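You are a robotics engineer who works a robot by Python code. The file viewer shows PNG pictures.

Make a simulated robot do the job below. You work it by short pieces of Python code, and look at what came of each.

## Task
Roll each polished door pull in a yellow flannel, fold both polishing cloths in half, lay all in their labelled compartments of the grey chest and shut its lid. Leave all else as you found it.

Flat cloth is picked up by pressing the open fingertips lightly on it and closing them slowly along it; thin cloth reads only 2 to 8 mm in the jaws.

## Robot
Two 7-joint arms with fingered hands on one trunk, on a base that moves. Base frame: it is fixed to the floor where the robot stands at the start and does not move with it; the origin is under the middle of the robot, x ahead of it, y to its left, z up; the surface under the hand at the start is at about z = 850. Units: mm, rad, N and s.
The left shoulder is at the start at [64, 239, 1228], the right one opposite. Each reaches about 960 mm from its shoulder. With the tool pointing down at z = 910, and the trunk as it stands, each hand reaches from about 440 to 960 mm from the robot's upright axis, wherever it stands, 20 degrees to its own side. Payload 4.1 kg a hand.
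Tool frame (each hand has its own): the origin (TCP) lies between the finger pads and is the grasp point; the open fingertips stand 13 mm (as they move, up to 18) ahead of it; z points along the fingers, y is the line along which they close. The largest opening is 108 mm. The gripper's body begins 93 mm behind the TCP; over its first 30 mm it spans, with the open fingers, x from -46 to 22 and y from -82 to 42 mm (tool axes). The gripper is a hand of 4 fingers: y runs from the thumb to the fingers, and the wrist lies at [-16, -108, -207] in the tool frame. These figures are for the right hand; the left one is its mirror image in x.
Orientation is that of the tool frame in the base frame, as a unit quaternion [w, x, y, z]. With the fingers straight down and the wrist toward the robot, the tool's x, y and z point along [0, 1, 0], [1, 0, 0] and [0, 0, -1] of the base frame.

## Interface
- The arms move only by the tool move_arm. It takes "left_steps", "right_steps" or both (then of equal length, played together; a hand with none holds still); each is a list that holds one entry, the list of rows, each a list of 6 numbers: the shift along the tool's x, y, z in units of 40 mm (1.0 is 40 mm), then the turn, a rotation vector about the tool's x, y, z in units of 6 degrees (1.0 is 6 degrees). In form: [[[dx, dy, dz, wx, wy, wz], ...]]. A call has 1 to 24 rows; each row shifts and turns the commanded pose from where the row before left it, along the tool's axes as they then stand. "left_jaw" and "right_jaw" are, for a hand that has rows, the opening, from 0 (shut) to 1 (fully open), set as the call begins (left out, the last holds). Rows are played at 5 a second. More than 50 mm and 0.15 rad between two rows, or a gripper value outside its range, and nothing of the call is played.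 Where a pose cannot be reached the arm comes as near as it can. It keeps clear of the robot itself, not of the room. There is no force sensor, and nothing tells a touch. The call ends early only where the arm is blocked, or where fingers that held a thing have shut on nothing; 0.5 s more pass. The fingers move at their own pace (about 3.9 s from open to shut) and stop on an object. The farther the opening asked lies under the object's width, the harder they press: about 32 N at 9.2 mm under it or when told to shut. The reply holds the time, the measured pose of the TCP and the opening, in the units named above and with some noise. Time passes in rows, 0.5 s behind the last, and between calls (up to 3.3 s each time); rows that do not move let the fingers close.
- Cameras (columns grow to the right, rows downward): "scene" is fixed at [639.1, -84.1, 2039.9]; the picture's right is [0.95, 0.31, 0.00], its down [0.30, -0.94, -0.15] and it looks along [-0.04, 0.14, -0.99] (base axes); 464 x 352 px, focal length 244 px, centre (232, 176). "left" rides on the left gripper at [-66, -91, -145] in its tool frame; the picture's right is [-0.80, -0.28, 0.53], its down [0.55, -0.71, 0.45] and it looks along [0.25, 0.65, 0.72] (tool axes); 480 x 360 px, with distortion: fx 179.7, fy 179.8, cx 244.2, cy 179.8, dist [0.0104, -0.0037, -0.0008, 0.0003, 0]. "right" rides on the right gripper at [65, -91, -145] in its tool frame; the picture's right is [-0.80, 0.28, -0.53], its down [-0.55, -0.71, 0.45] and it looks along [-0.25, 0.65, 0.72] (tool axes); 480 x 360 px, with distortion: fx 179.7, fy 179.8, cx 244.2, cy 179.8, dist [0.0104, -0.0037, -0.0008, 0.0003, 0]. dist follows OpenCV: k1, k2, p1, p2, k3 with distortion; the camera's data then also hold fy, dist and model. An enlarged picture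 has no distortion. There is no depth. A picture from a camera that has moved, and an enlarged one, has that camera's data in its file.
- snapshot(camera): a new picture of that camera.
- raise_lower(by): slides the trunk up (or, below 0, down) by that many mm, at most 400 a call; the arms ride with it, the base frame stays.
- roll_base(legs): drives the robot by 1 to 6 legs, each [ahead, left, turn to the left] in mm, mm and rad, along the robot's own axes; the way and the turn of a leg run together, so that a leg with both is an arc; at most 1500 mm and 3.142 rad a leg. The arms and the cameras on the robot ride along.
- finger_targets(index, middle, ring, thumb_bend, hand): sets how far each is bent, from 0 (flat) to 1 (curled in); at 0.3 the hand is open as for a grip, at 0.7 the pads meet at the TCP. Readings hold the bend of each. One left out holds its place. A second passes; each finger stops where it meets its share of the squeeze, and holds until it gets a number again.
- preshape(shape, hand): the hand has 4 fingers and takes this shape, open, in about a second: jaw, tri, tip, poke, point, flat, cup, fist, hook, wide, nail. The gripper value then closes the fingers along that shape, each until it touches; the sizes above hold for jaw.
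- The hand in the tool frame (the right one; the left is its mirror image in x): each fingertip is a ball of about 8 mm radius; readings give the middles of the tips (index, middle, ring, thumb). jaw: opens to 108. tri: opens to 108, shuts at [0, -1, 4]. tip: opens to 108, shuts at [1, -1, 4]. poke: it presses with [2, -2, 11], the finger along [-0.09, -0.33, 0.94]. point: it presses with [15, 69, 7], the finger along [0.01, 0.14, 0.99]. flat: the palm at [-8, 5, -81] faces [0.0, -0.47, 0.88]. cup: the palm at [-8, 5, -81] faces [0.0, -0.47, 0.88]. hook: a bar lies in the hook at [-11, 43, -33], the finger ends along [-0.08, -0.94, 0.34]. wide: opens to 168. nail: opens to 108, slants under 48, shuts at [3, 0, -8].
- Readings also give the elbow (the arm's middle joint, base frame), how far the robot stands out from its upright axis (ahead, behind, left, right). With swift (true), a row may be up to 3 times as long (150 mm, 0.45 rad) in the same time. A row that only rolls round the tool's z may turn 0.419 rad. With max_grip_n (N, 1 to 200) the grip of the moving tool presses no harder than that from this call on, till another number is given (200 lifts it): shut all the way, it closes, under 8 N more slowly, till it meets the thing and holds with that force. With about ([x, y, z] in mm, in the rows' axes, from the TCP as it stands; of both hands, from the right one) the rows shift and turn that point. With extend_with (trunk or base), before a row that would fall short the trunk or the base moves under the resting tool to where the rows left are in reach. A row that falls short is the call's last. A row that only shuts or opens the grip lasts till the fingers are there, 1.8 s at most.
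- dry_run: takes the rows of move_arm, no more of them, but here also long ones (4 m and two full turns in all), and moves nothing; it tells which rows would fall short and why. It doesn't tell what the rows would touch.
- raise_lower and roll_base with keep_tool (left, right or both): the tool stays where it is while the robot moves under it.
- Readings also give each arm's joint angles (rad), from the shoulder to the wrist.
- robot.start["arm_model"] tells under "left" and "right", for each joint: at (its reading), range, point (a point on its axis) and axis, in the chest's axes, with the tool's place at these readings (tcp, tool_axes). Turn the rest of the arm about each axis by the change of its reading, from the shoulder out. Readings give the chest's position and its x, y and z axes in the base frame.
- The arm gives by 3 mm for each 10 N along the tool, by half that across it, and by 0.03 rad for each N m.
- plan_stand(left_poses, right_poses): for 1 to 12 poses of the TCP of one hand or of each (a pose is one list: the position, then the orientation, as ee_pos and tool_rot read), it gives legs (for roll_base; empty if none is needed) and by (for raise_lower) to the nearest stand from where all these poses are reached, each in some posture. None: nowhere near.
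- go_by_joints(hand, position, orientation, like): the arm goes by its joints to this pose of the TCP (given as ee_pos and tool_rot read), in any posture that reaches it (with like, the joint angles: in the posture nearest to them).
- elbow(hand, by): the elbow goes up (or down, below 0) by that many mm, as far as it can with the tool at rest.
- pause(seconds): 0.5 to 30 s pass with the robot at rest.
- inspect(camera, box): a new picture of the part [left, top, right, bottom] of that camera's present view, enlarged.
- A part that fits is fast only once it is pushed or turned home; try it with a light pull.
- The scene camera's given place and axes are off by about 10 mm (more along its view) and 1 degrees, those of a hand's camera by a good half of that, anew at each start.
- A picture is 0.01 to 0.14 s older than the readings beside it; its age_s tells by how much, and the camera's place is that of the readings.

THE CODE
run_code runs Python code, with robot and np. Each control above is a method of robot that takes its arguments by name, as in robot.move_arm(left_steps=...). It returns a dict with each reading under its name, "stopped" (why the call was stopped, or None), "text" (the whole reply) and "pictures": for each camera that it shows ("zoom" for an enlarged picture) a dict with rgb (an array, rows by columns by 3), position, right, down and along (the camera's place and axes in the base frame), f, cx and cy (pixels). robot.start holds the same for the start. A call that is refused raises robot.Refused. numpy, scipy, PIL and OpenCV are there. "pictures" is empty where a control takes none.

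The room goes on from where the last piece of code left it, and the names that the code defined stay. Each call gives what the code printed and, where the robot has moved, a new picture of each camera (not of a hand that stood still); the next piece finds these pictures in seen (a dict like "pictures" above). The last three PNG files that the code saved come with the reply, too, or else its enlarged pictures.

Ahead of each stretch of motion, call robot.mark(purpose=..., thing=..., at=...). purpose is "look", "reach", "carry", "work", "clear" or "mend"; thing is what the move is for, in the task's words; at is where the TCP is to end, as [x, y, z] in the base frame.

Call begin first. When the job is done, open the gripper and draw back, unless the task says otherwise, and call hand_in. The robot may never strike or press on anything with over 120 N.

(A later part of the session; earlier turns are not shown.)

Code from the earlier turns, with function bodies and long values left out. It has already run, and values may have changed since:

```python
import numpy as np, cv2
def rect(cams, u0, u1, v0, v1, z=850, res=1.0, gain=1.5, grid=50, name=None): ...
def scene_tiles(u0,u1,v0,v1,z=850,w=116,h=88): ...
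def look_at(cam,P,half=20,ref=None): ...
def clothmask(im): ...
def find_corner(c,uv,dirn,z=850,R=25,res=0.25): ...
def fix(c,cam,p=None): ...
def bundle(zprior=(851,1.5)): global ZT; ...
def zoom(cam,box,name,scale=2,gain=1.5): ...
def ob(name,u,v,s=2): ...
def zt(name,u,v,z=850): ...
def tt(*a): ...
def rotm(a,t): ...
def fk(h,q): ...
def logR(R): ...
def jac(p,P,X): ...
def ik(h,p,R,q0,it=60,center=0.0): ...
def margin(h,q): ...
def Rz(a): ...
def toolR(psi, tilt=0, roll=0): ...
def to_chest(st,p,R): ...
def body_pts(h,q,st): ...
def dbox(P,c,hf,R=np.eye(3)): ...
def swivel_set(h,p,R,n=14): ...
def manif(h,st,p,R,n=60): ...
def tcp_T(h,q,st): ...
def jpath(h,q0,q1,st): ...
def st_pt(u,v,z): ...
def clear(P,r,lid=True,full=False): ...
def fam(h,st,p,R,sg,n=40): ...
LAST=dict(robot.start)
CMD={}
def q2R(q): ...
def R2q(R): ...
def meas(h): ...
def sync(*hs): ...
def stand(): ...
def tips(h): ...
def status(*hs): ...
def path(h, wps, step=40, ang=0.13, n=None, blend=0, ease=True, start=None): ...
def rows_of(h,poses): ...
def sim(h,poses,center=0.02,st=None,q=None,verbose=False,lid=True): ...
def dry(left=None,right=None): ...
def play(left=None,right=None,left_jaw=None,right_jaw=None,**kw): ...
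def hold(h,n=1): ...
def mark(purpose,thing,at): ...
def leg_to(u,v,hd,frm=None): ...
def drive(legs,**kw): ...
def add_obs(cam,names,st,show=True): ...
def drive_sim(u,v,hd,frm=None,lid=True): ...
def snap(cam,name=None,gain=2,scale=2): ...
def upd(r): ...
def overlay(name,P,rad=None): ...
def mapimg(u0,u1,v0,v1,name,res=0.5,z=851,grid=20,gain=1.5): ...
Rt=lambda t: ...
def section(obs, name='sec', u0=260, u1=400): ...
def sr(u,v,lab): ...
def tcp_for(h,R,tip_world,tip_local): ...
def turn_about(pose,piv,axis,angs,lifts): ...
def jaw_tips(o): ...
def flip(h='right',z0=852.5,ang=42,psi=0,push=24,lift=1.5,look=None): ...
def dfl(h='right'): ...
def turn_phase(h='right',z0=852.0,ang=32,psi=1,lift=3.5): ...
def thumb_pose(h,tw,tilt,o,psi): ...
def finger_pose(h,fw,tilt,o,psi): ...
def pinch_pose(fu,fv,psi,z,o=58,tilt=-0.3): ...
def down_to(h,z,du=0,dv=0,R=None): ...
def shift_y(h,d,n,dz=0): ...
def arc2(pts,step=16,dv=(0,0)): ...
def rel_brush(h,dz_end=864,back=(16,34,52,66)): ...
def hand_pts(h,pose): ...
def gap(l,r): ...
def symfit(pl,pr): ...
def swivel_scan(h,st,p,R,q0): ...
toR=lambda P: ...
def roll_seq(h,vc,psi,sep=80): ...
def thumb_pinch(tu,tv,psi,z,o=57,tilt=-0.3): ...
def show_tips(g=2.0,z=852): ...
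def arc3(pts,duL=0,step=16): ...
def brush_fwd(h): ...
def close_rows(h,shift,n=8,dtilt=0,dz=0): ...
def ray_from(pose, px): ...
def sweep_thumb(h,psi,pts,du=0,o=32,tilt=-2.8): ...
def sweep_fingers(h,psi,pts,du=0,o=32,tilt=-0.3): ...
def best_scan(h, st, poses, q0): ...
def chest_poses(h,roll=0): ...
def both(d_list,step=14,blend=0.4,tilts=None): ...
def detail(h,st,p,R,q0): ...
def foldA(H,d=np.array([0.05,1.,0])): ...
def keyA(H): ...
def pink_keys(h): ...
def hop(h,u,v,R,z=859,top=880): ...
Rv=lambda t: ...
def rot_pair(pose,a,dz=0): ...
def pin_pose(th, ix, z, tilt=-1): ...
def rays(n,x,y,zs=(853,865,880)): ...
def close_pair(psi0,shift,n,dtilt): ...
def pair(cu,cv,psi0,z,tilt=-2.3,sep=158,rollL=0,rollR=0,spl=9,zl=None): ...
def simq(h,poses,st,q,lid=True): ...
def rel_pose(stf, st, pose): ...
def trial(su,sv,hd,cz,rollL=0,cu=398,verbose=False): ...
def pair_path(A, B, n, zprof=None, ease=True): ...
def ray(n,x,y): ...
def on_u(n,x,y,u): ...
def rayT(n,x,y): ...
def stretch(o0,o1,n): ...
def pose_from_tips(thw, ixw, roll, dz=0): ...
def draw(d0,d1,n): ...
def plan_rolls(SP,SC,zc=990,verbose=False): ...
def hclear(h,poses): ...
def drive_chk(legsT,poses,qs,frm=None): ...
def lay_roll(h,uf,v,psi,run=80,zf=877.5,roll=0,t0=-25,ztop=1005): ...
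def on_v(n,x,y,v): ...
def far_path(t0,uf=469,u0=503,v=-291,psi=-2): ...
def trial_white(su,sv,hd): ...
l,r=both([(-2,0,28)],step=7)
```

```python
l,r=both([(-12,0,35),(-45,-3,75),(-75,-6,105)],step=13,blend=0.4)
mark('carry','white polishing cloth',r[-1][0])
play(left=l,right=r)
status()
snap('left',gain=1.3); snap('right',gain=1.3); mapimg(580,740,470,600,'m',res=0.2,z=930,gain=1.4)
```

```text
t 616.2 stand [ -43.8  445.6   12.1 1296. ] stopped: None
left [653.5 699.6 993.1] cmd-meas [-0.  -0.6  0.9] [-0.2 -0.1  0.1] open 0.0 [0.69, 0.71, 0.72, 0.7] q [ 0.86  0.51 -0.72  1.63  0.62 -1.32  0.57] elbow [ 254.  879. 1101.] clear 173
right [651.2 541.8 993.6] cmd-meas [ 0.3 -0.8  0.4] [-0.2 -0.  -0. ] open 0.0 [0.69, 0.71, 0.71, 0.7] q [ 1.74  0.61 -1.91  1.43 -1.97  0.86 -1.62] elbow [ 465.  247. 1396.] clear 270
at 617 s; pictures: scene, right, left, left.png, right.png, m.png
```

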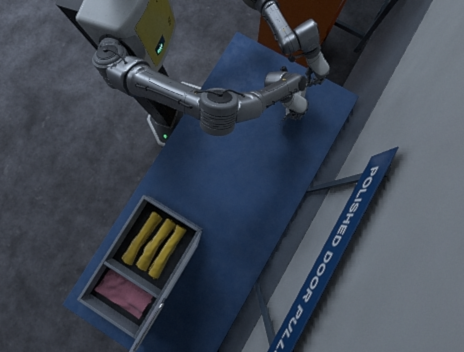

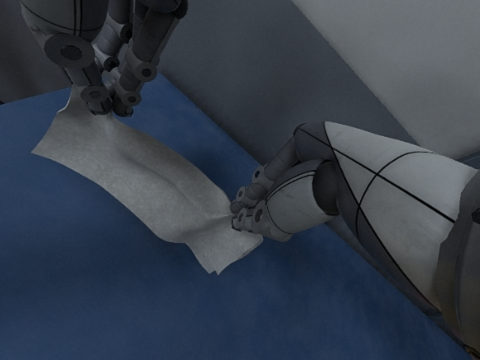

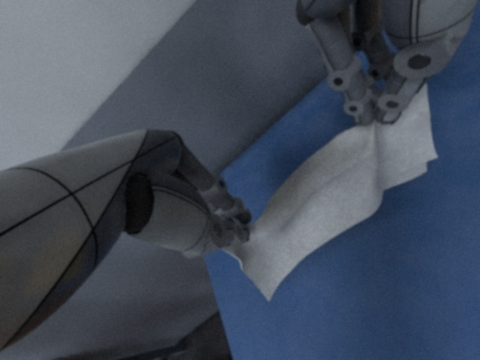

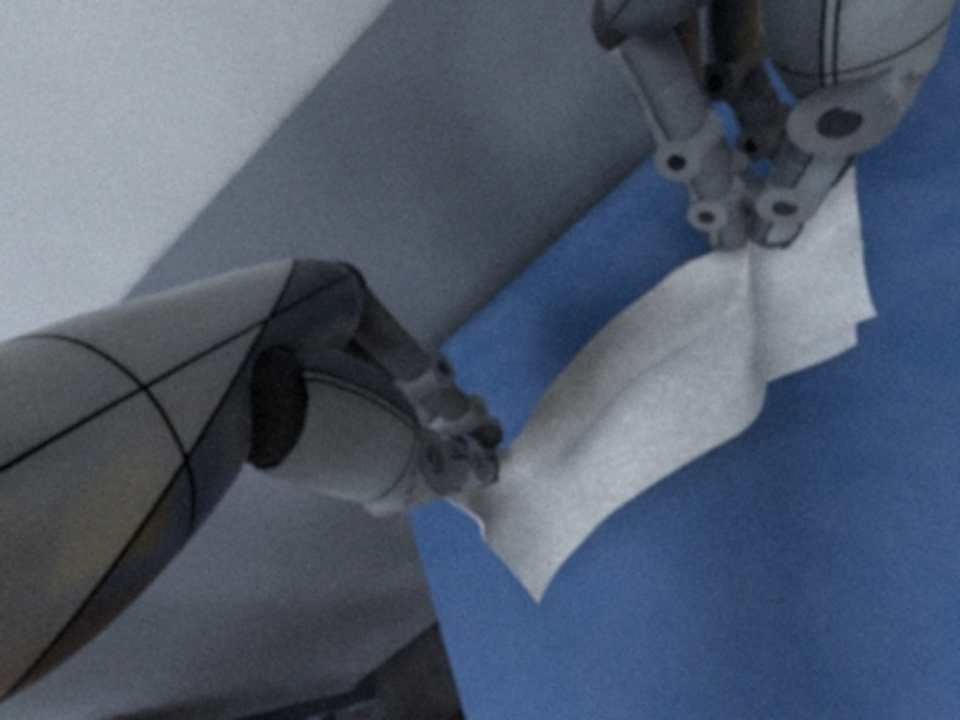

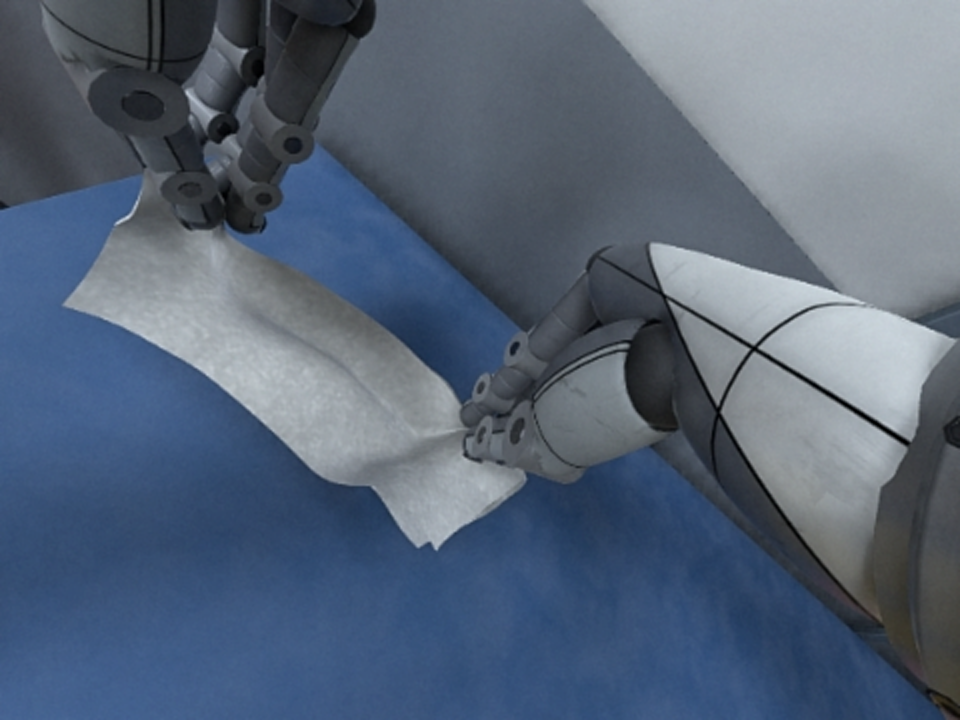

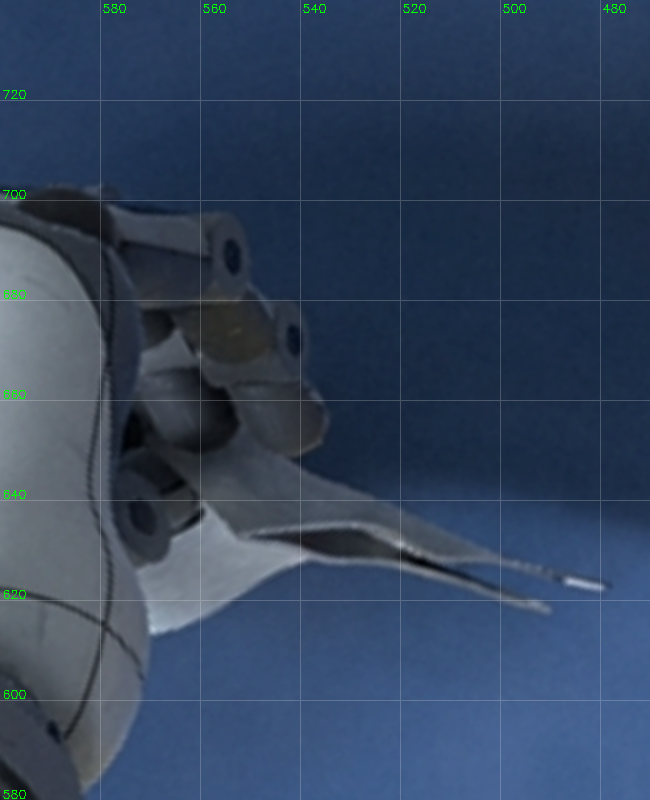

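```python
a=tt(('left',877,317),('right',437,550)); b=tt(('left',856,344),('right',418,547)); print('topR',a,'botR',b,np.linalg.norm(a[0]-b[0]))
print('topL',tt(('left',538,604),('right',63,305)))
print('foldR',tt(('left',853,165),('right',527,475)))
mapimg(580,740,680,830,'m',res=0.2,z=930,gain=1.4)
```

```text
topR (array([617.1, 502.1, 897.4]), array([0.4, 0.4])) botR (array([619.3, 505.4, 870. ]), array([0.2, 0.2])) 27.685555800814225
topL (array([603.6, 742.4, 903. ]), array([0.2, 0.2]))
foldR (array([ 633.7,  520. , 1004.2]), array([1.3, 1.3]))
at 621 s; pictures: m.png
```

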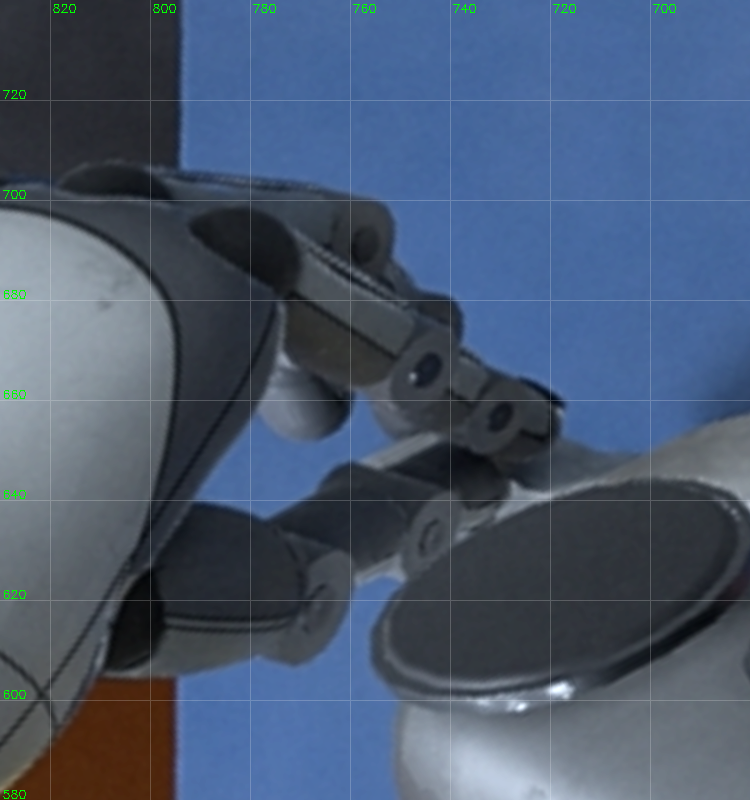

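```python
st0=stand(); c0=(CMD['left'][0]+CMD['right'][0])/2; dd=CMD['left'][0]-CMD['right'][0]; SEP=np.linalg.norm(dd); p0=np.degrees(np.arctan2(-dd[0],dd[1])); print(c0,SEP,p0)
S1=(-176,-385,np.radians(-23),st0[3])
cB=rel_pose(S1,st0,(np.array([396,-520,1062.]),np.eye(3)))[0]; psiB=-90+np.degrees(st0[2]-S1[2]); print(cB,psiB)
l,r=pair_path((c0[0],c0[1],p0*0.5,c0[2],0,0),(cB[0],cB[1],psiB,1062,0,6),15,zprof=lambda x:1-(1-x)**2)
print(np.degrees(logR(l[0][1]@CMD['left'][1].T)).round(1),(l[0][0]-CMD['left'][0]).round(1),gap(l,r).min())
ql=sim('left',l,center=0); qr=sim('right',r,center=0)
for k,(h,q) in enumerate((('left',ql),('right',qr))):
    seq=[pair(396,v_,-90,z_,rollL=6,rollR=6,tilt=0)[k] for v_,z_ in[(-520,1062),(-520,1010),(-520,962),(-560,922),(-583,903)]]
    print(simq(h,seq,S1,q)[1])
legs=drive_chk([(-205,-90,-17),(-181,-385,-23)],{'left':l[-1],'right':r[-1]},{'left':ql,'right':qr})
dry(left=l,right=r)
```

```text
[652.5 620.  994. ] 158.01265772082945 -0.725224299059252
[ 501.74926644  664.22240217 1062.        ] -54.879252480678325
[ 0.2 -0.  -2.3] [-3.2  1.5  4.8] 14.0
left sim rows 15 err 0.001 min clear 175.0 min margin 0.67 q end [ 0.89  0.77 -0.63  1.84  1.35 -1.32 -0.36]
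right sim rows 15 err 0.001 min clear 271.0 min margin 0.4 q end [ 1.93  0.25 -1.75  1.58 -1.61  1.61 -0.44]
(np.float64(0.0), 43, np.float64(0.67))
(np.float64(0.001), 99, np.float64(0.4))
(-205, -90, -17) [ 91 246  51 123]
(-181, -385, -23) [ 64 219  64 123]
every row is in reach
left fingertips at the last pose, as now bent (base frame): [[703.0, 561.0, 1055.0], [722.0, 566.0, 1056.0], [738.0, 571.0, 1064.0], [708.0, 576.0, 1057.0]]
right fingertips at the last pose, as now bent (base frame): [[574.0, 508.0, 1057.0], [559.0, 497.0, 1055.0], [541.0, 491.0, 1057.0], [561.0, 514.0, 1057.0]]
at 621 s; pictures: scene
```

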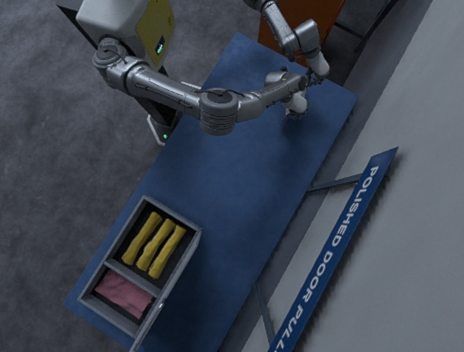

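```python
mark('carry','white polishing cloth',r[-1][0])
play(left=l,right=r)
status()
snap('left',gain=1.3); snap('right',gain=1.3)
```

```text
t 625.0 stand [ -44.7  446.8   12.1 1296.6] stopped: None
left [ 566.6  709.4 1061.5] cmd-meas [-0.3  0.3  0.5] [ 0.2 -0.3 -0.1] open 0.0 [0.69, 0.71, 0.72, 0.7] q [ 0.9   0.77 -0.64  1.85  1.35 -1.32 -0.34] elbow [ 224.  958. 1162.] clear 245
right [ 437.5  618.7 1061.2] cmd-meas [-0.4  0.1  0.8] [ 0.2  0.1 -0. ] open 0.0 [0.69, 0.71, 0.71, 0.7] q [ 1.94  0.25 -1.76  1.59 -1.6   1.6  -0.43] elbow [ 418.  396. 1437.] clear 334
at 625 s; pictures: scene, right, left, left.png, right.png
```

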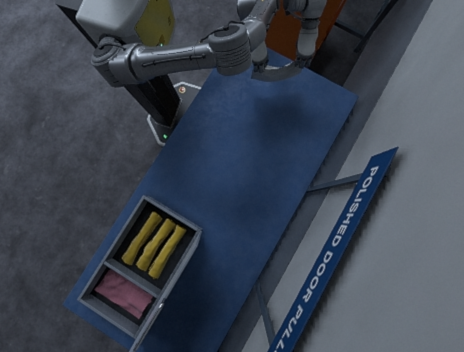

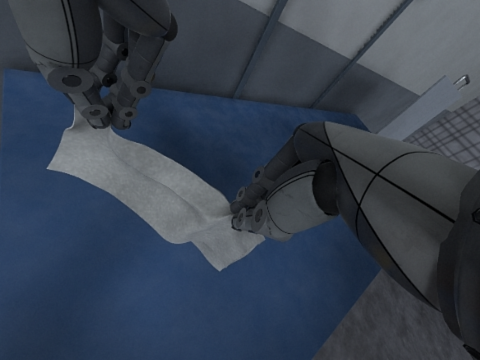

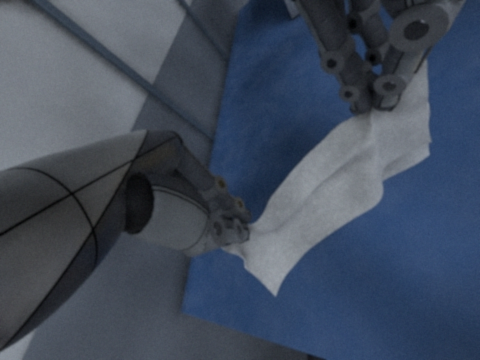

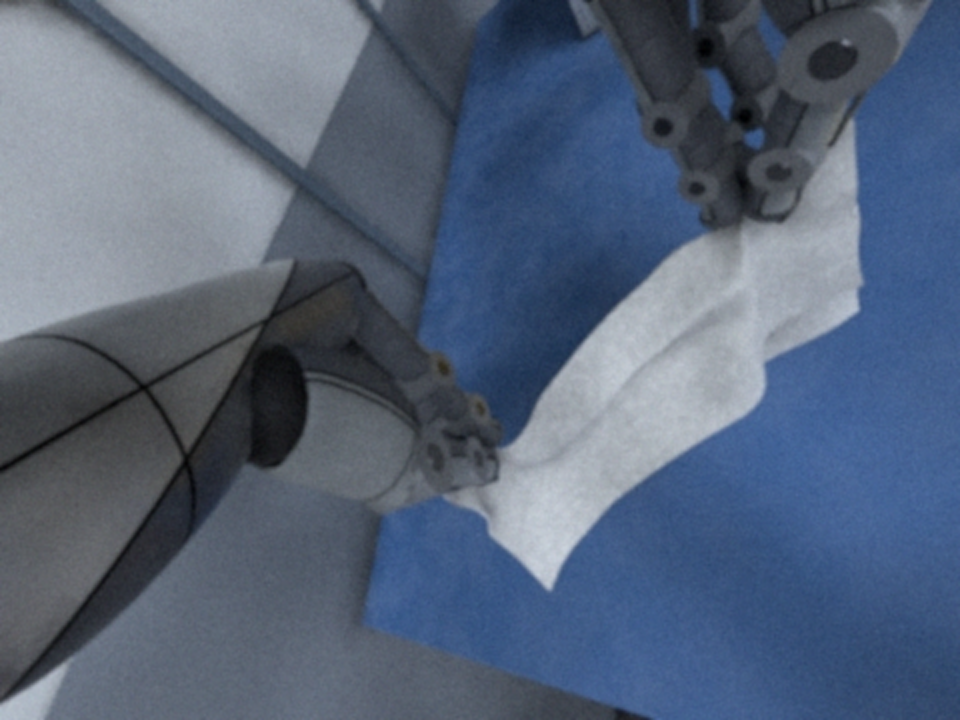

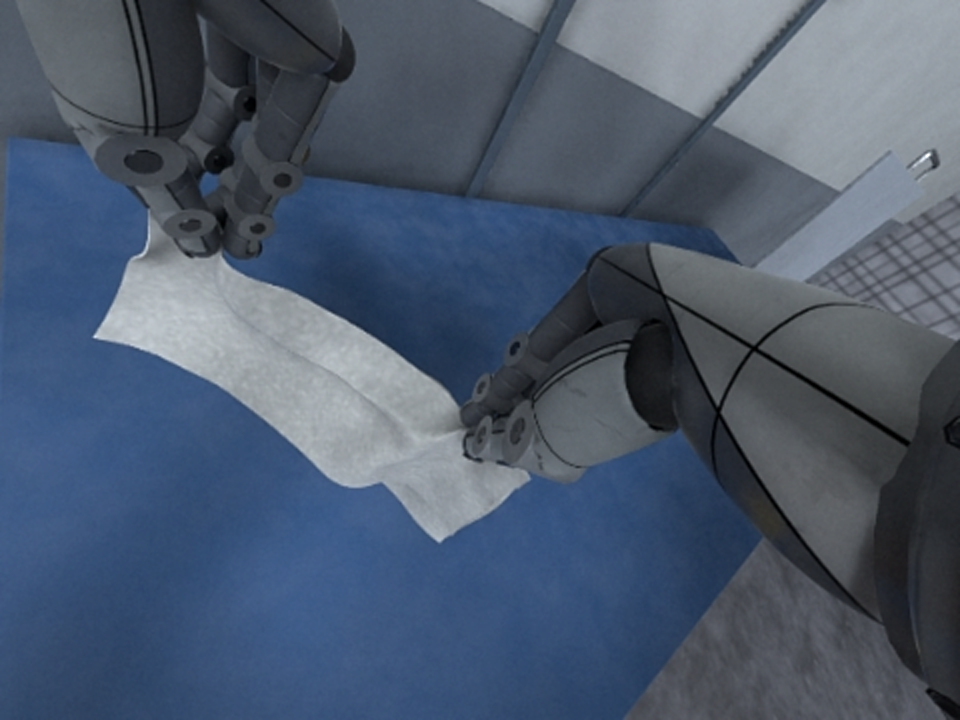

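```python
legs=drive_chk([(-210,-90,-17),(-181,-385,-23)],{h:CMD[h] for h in CMD},{h:LAST[h+'_joint angles'] for h in CMD})
mark('carry','white polishing cloth',[312,-520,1062])
drive(legs)
status()
snap('left',gain=1.6); snap('right',gain=1.6)
```

```text
(-210, -90, -17) [ 98 253  54 123]
(-181, -385, -23) [ 67 222  64 123]
t 630.7 stand [-186.8 -387.5  -23.  1296.6] stopped: None
left [ 464.6 -523.3 1061.1] cmd-meas [0. 0. 0.] [0. 0. 0.] open 0.0 [0.69, 0.71, 0.72, 0.7] q [ 0.9   0.77 -0.64  1.85  1.35 -1.32 -0.34] elbow [ 328. -123. 1162.] clear 73
right [ 306.5 -523.7 1061.4] cmd-meas [0. 0. 0.] [0. 0. 0.] open 0.0 [0.69, 0.71, 0.72, 0.7] q [ 1.94  0.25 -1.76  1.59 -1.6   1.6  -0.43] elbow [ 163. -694. 1437.] clear 228
at 631 s; pictures: scene, right, left, left.png, right.png
```

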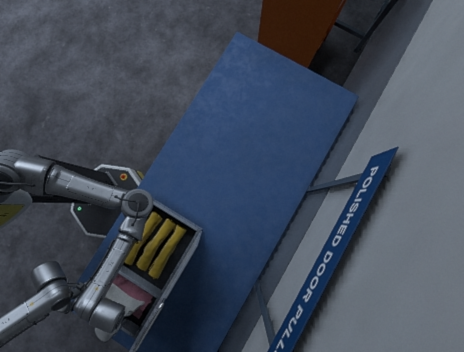

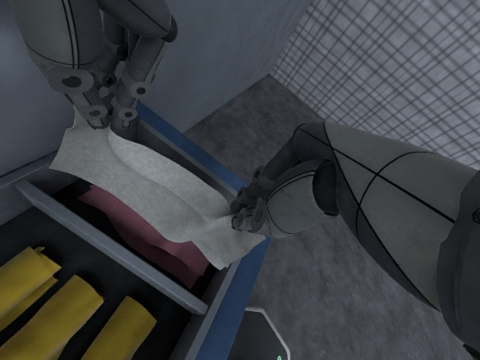

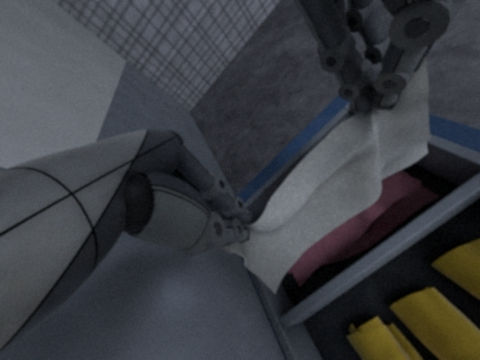

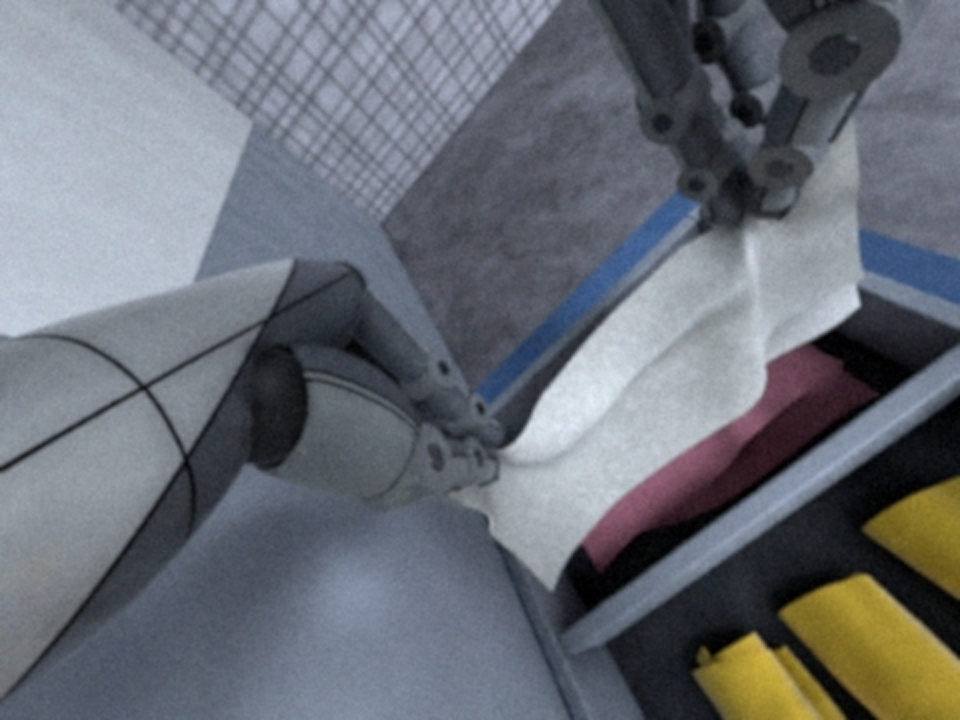

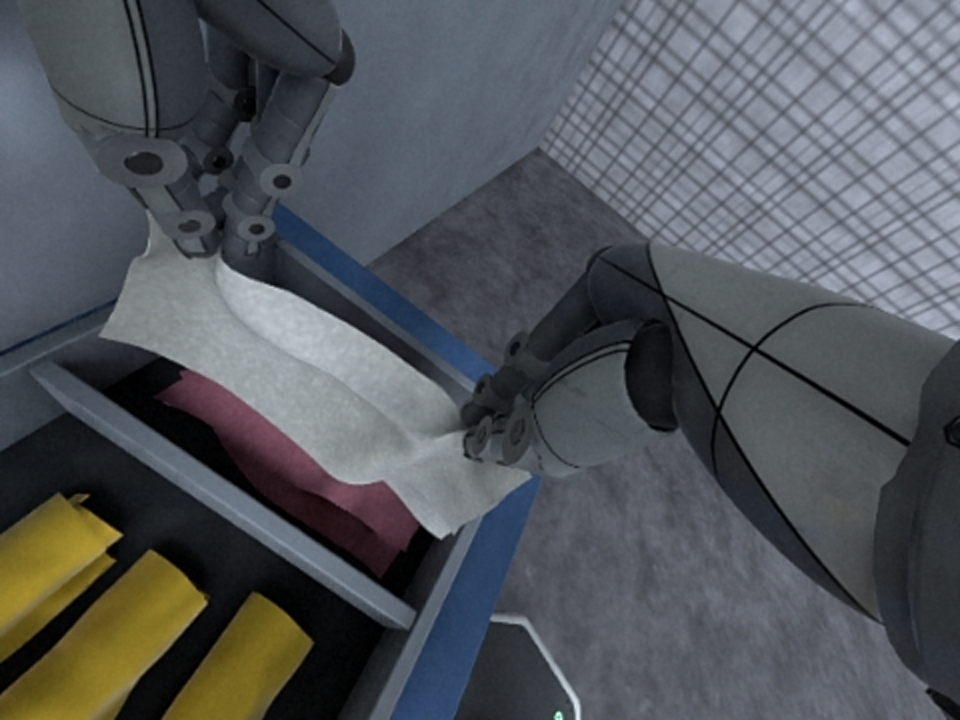

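```python
print('topL',tt(('left',553,590),('right',100,335)))
print('topR',tt(('left',863,280),('right',455,532)),'botR',tt(('left',859,307),('right',440,540)))
print('foldR',tt(('left',853,122),('right',532,476)))
print('pink botR',tt(('left',878,394),('right',380,578)),'pink topL',tt(('left',601,572),('right',155,398)))
print('div back top',tt(('left',562,636),('right',30,372)),'div front',zt('right',415,612,921),'front wall rim',zt('right',470,520,923))
```

```text
topL (array([ 501.8, -475.6,  978.2]), array([1.8, 1.8]))
topR (array([ 273.5, -501.7,  967.2]), array([1.7, 1.7])) botR (array([ 272.7, -501. ,  938.8]), array([1.2, 1.2]))
foldR (array([ 280.5, -509.4, 1067. ]), array([1.9, 1.9]))
pink botR (array([ 284.4, -473. ,  869.6]), array([0.2, 0.2])) pink topL (array([ 510.3, -488. ,  868.8]), array([0.1, 0.1]))
div back top (array([ 520.6, -453.6,  953.2]), array([4.4, 4.4])) div front [ 260.5 -461.1  921. ] front wall rim [ 254.3 -532.2  923. ]
at 631 s; pictures: none, as the robot has not moved
```

```python
pl,Rl=CMD['left']; pr,Rr=CMD['right']
Q=Rz(np.radians(-4.5))
l=path('left',[(np.array([475.5,-526,1030.]),Q@Rl),(np.array([475.5,-526,958.]),Q@Rl)],n=9,blend=0.3)
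r=path('right',[(np.array([318,-513.5,1030.]),Q@Rr),(np.array([318,-513.5,958.]),Q@Rr)],n=9,blend=0.3)
print(gap(l,r).min()); sim('left',l,center=0); sim('right',r,center=0)
```

```text
16.0
left sim rows 9 err 0.001 min clear 42.0 min margin 0.69 q end [ 0.8   0.7  -0.71  1.68  1.32 -1.21 -0.59]
right sim rows 9 err 0.001 min clear 154.0 min margin 0.4 q end [ 1.78  0.09 -1.86  1.39 -1.67  1.54 -0.37]
at 631 s; pictures: none, as the robot has not moved
```

```python
mark('carry','white polishing cloth',[318,-583,903])
play(left=l,right=r)
status()
snap('left',gain=1.8); snap('right',gain=1.8)
```

```text
t 633.6 stand [-186.6 -387.6  -22.9 1296.6] stopped: None
left [ 475.7 -526.2  957.7] cmd-meas [-0.2  0.2  0.3] [-0.2  0.2 -0.1] open 0.0 [0.69, 0.71, 0.72, 0.7] q [ 0.81  0.7  -0.71  1.7   1.31 -1.21 -0.57] elbow [ 308. -133. 1120.] clear 46
right [ 317.9 -514.7  957.6] cmd-meas [0.1 1.2 0.4] [ 0.  -0.1 -0. ] open 0.0 [0.69, 0.71, 0.72, 0.7] q [ 1.78  0.1  -1.85  1.41 -1.67  1.55 -0.36] elbow [ 182. -665. 1357.] clear 158
at 634 s; pictures: scene, right, left, left.png, right.png
```

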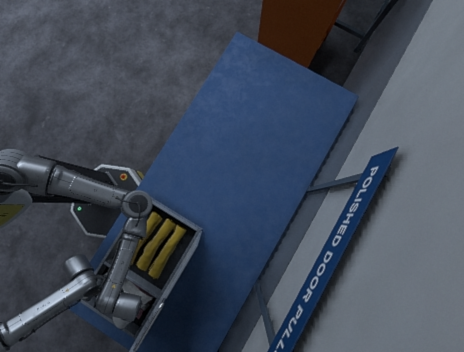

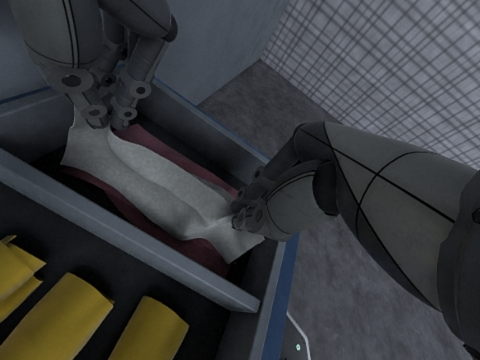

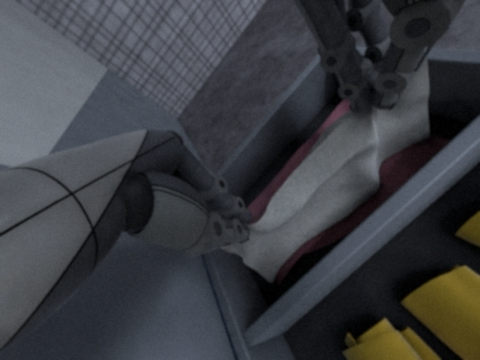

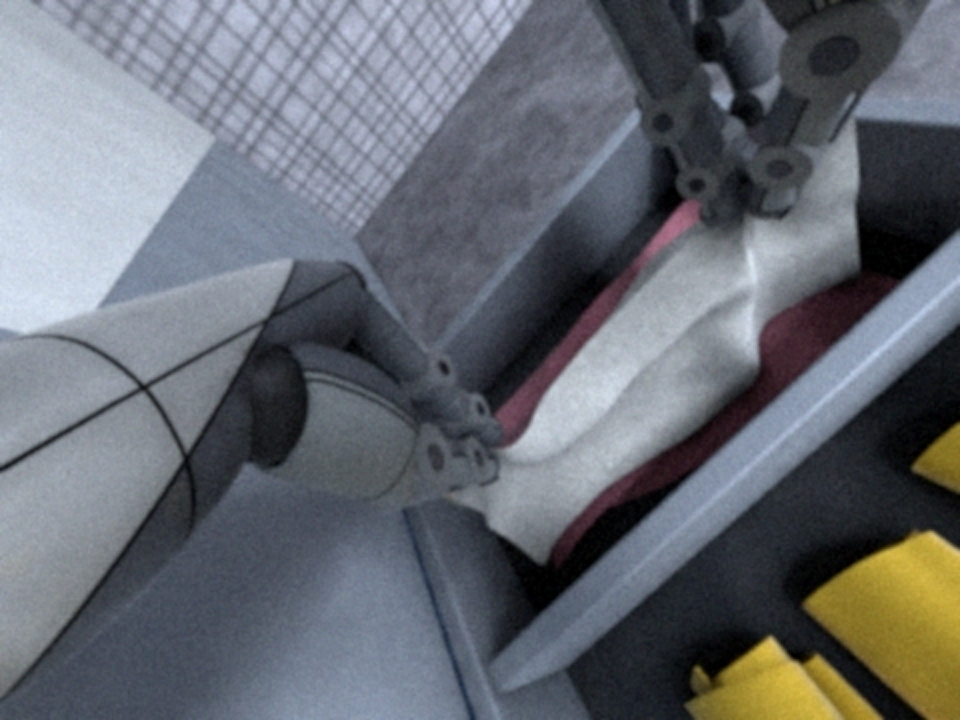

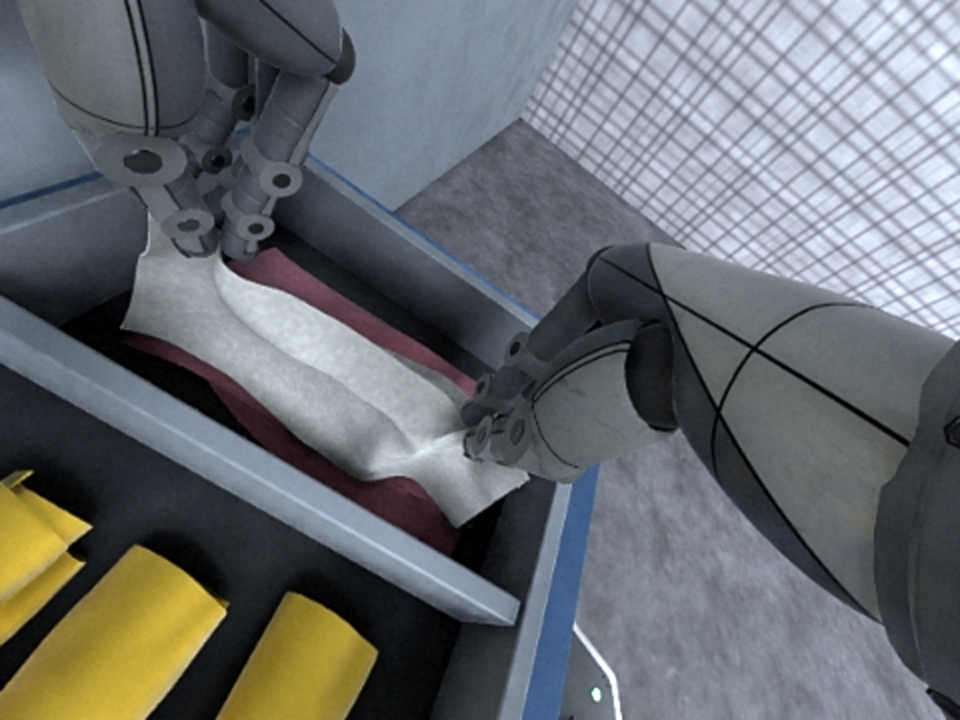

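```python
zoom('right',(170,190,290,280),'zr',gain=2.0); zoom('left',(360,50,470,180),'zl',gain=2.0); mapimg(260,560,-650,-440,'m',res=0.3,z=880,gain=1.6)
print('topR',tt(('left',861,270),('right',457,528)),'topL',tt(('left',545,565),('right',121,328)))
```

```text
topR (array([ 290.3, -489.2,  877. ]), array([0.9, 0.9])) topL (array([ 511.1, -490.7,  878.4]), array([0.1, 0.1]))
at 634 s; pictures: zr.png, zl.png, m.png
```

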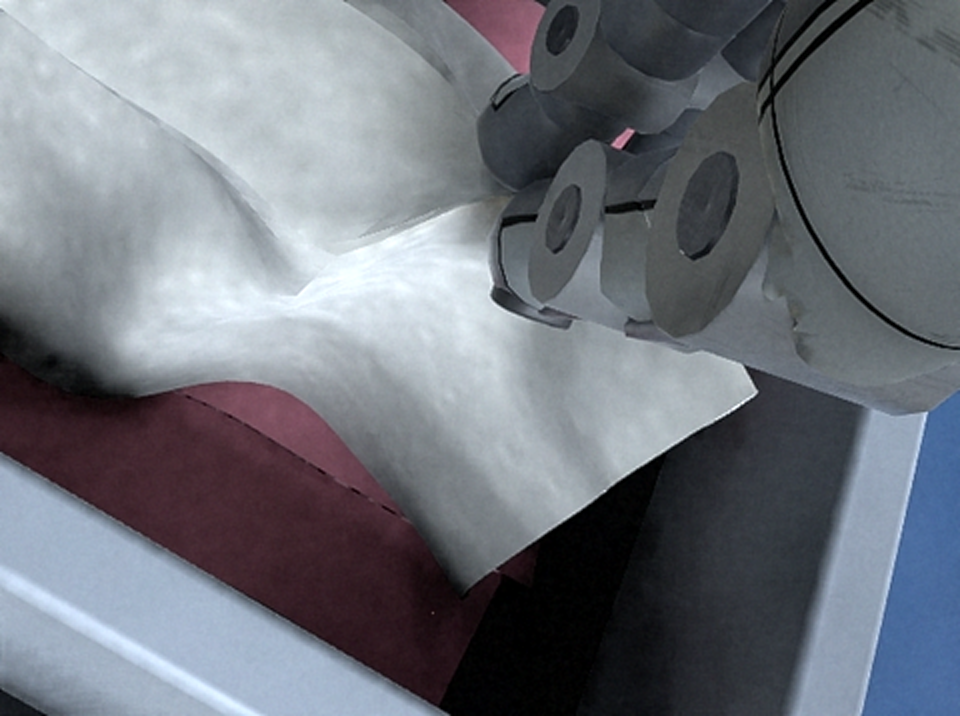

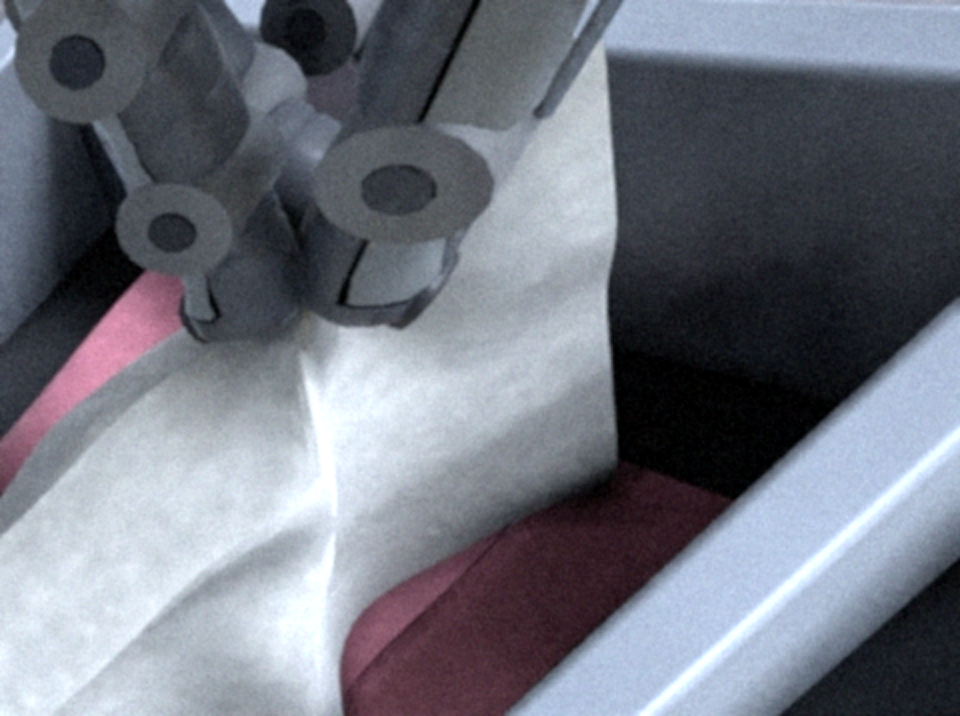

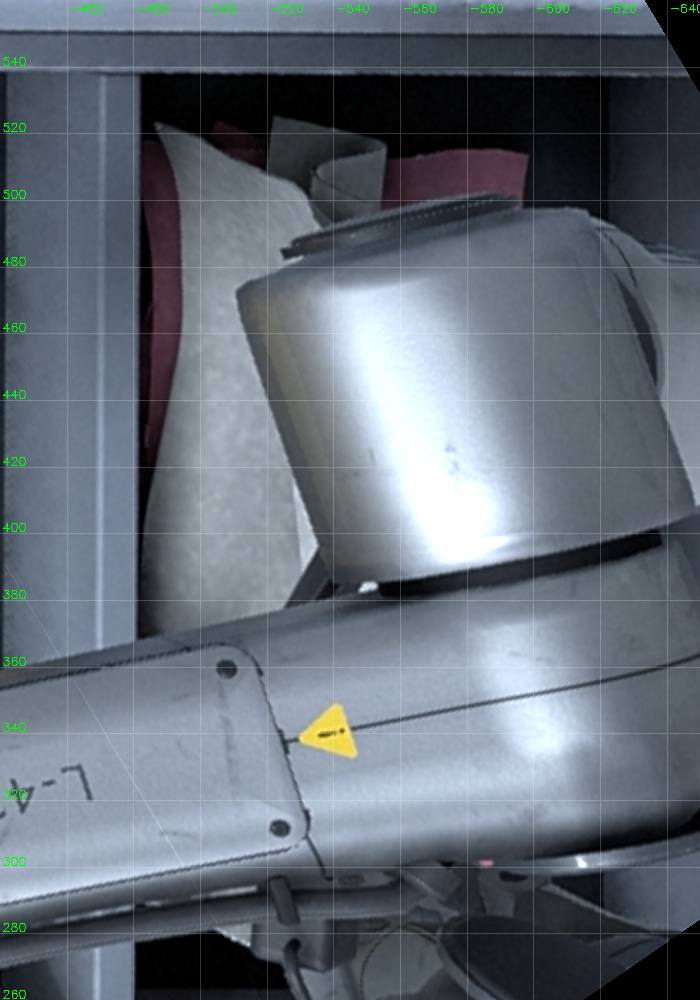

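```python
Q2=Rz(np.radians(6.5))
l=path('left',[(np.array([475.5,-521,992.]),Q@Rl),(np.array([475,-495,1003.]),Q2@Rl)],n=6,blend=0.3)
r=path('right',[(np.array([318,-514,992.]),Q@Rr),(np.array([318,-513,1003.]),Q2@Rr)],n=6,blend=0.3)
print(gap(l,r).min()); sim('left',l,center=0); sim('right',r,center=0)
mark('mend','white polishing cloth',r[-1][0])
play(left=l,right=r); status()
snap('left',gain=1.8); snap('right',gain=1.8); mapimg(400,560,-620,-440,'m',res=0.22,z=880,gain=1.6)
```

```text
16.0
left sim rows 6 err 0.001 min clear 43.0 min margin 0.67 q end [ 0.77  0.79 -0.65  1.85  1.23 -1.23 -0.32]
right sim rows 6 err 0.001 min clear 164.0 min margin 0.44 q end [ 1.86  0.17 -1.82  1.53 -1.71  1.51 -0.48]
t 635.4 stand [-186.7 -387.4  -22.9 1296.6] stopped: None
left [ 475.1 -495.  1002.4] cmd-meas [-0.1  0.   0.6] [ 0.2  0.1 -0.1] open 0.0 [0.69, 0.71, 0.72, 0.7] q [ 0.77  0.79 -0.65  1.86  1.22 -1.23 -0.3 ] elbow [ 305.  -96. 1130.] clear 65
right [ 317.2 -513.8 1003.1] cmd-meas [ 0.8  0.8 -0.1] [ 0.1 -0.1 -0. ] open 0.0 [0.69, 0.71, 0.72, 0.7] q [ 1.87  0.18 -1.81  1.55 -1.71  1.52 -0.47] elbow [ 174. -680. 1401.] clear 203
at 637 s; pictures: scene, right, left, left.png, right.png, m.png
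```

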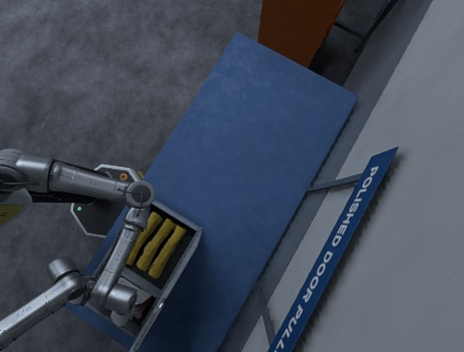

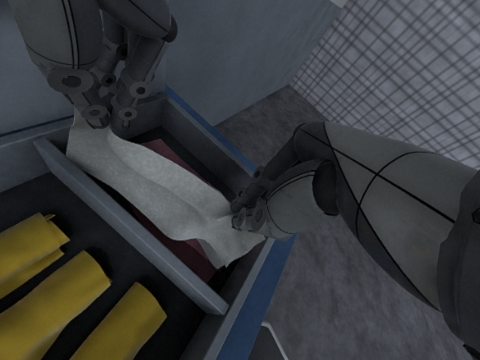

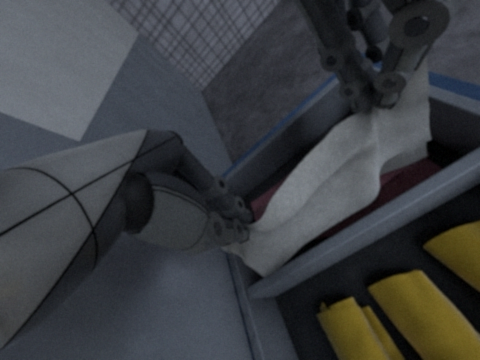

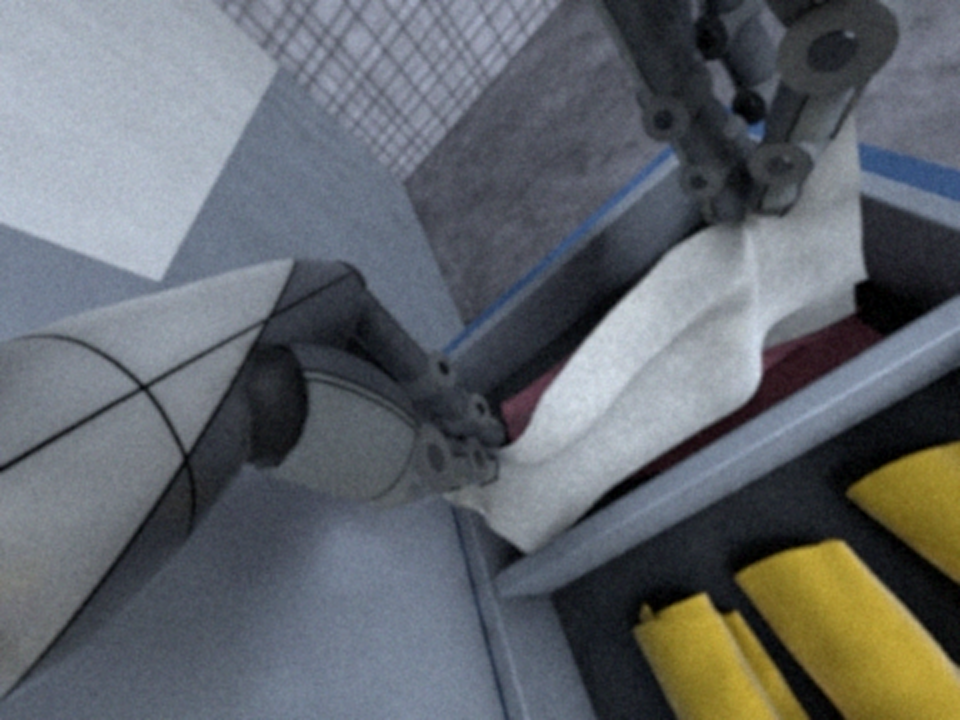

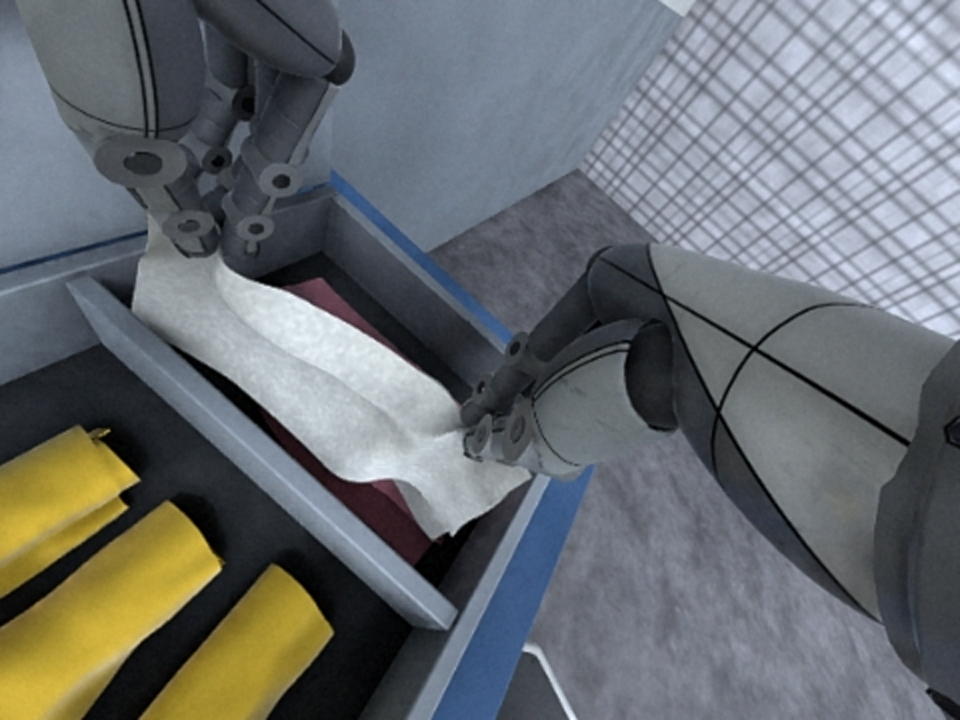

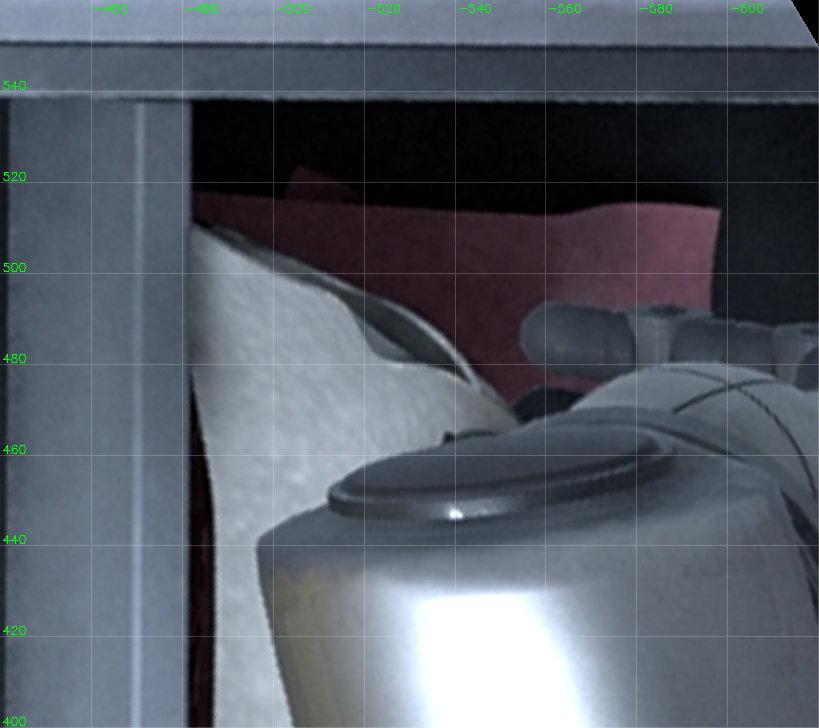

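```python
Q3=Rz(np.radians(3.5))
l=path('left',[(np.array([475.5,-497,985.]),Q2@Rl),(np.array([475.5,-503,962.]),Q3@Rl)],n=5,blend=0.3)
r=path('right',[(np.array([318,-512,985.]),Q2@Rr),(np.array([318,-513,962.]),Q3@Rr)],n=5,blend=0.3)
mark('carry','white polishing cloth',[318,-583,903])
play(left=l,right=r); status()
snap('left',gain=1.8); snap('right',gain=1.8); mapimg(400,560,-620,-440,'m',res=0.22,z=866,gain=1.6)
```

```text
t 638.2 stand [-186.9 -387.3  -22.9 1296.6] stopped: None
left [ 475.7 -503.1  961.5] cmd-meas [-0.2  0.1  0.5] [0.  0.2 0. ] open 0.0 [0.69, 0.71, 0.72, 0.7] q [ 0.75  0.75 -0.69  1.79  1.22 -1.18 -0.41] elbow [ 299. -106. 1115.] clear 56
right [ 317.9 -513.4  961.9] cmd-meas [0.1 0.4 0.1] [ 0.1 -0.1 -0.1] open 0.0 [0.7, 0.71, 0.72, 0.7] q [ 1.8   0.12 -1.85  1.48 -1.73  1.5  -0.43] elbow [ 180. -671. 1368.] clear 162
at 638 s; pictures: scene, right, left, left.png, right.png, m.png
```

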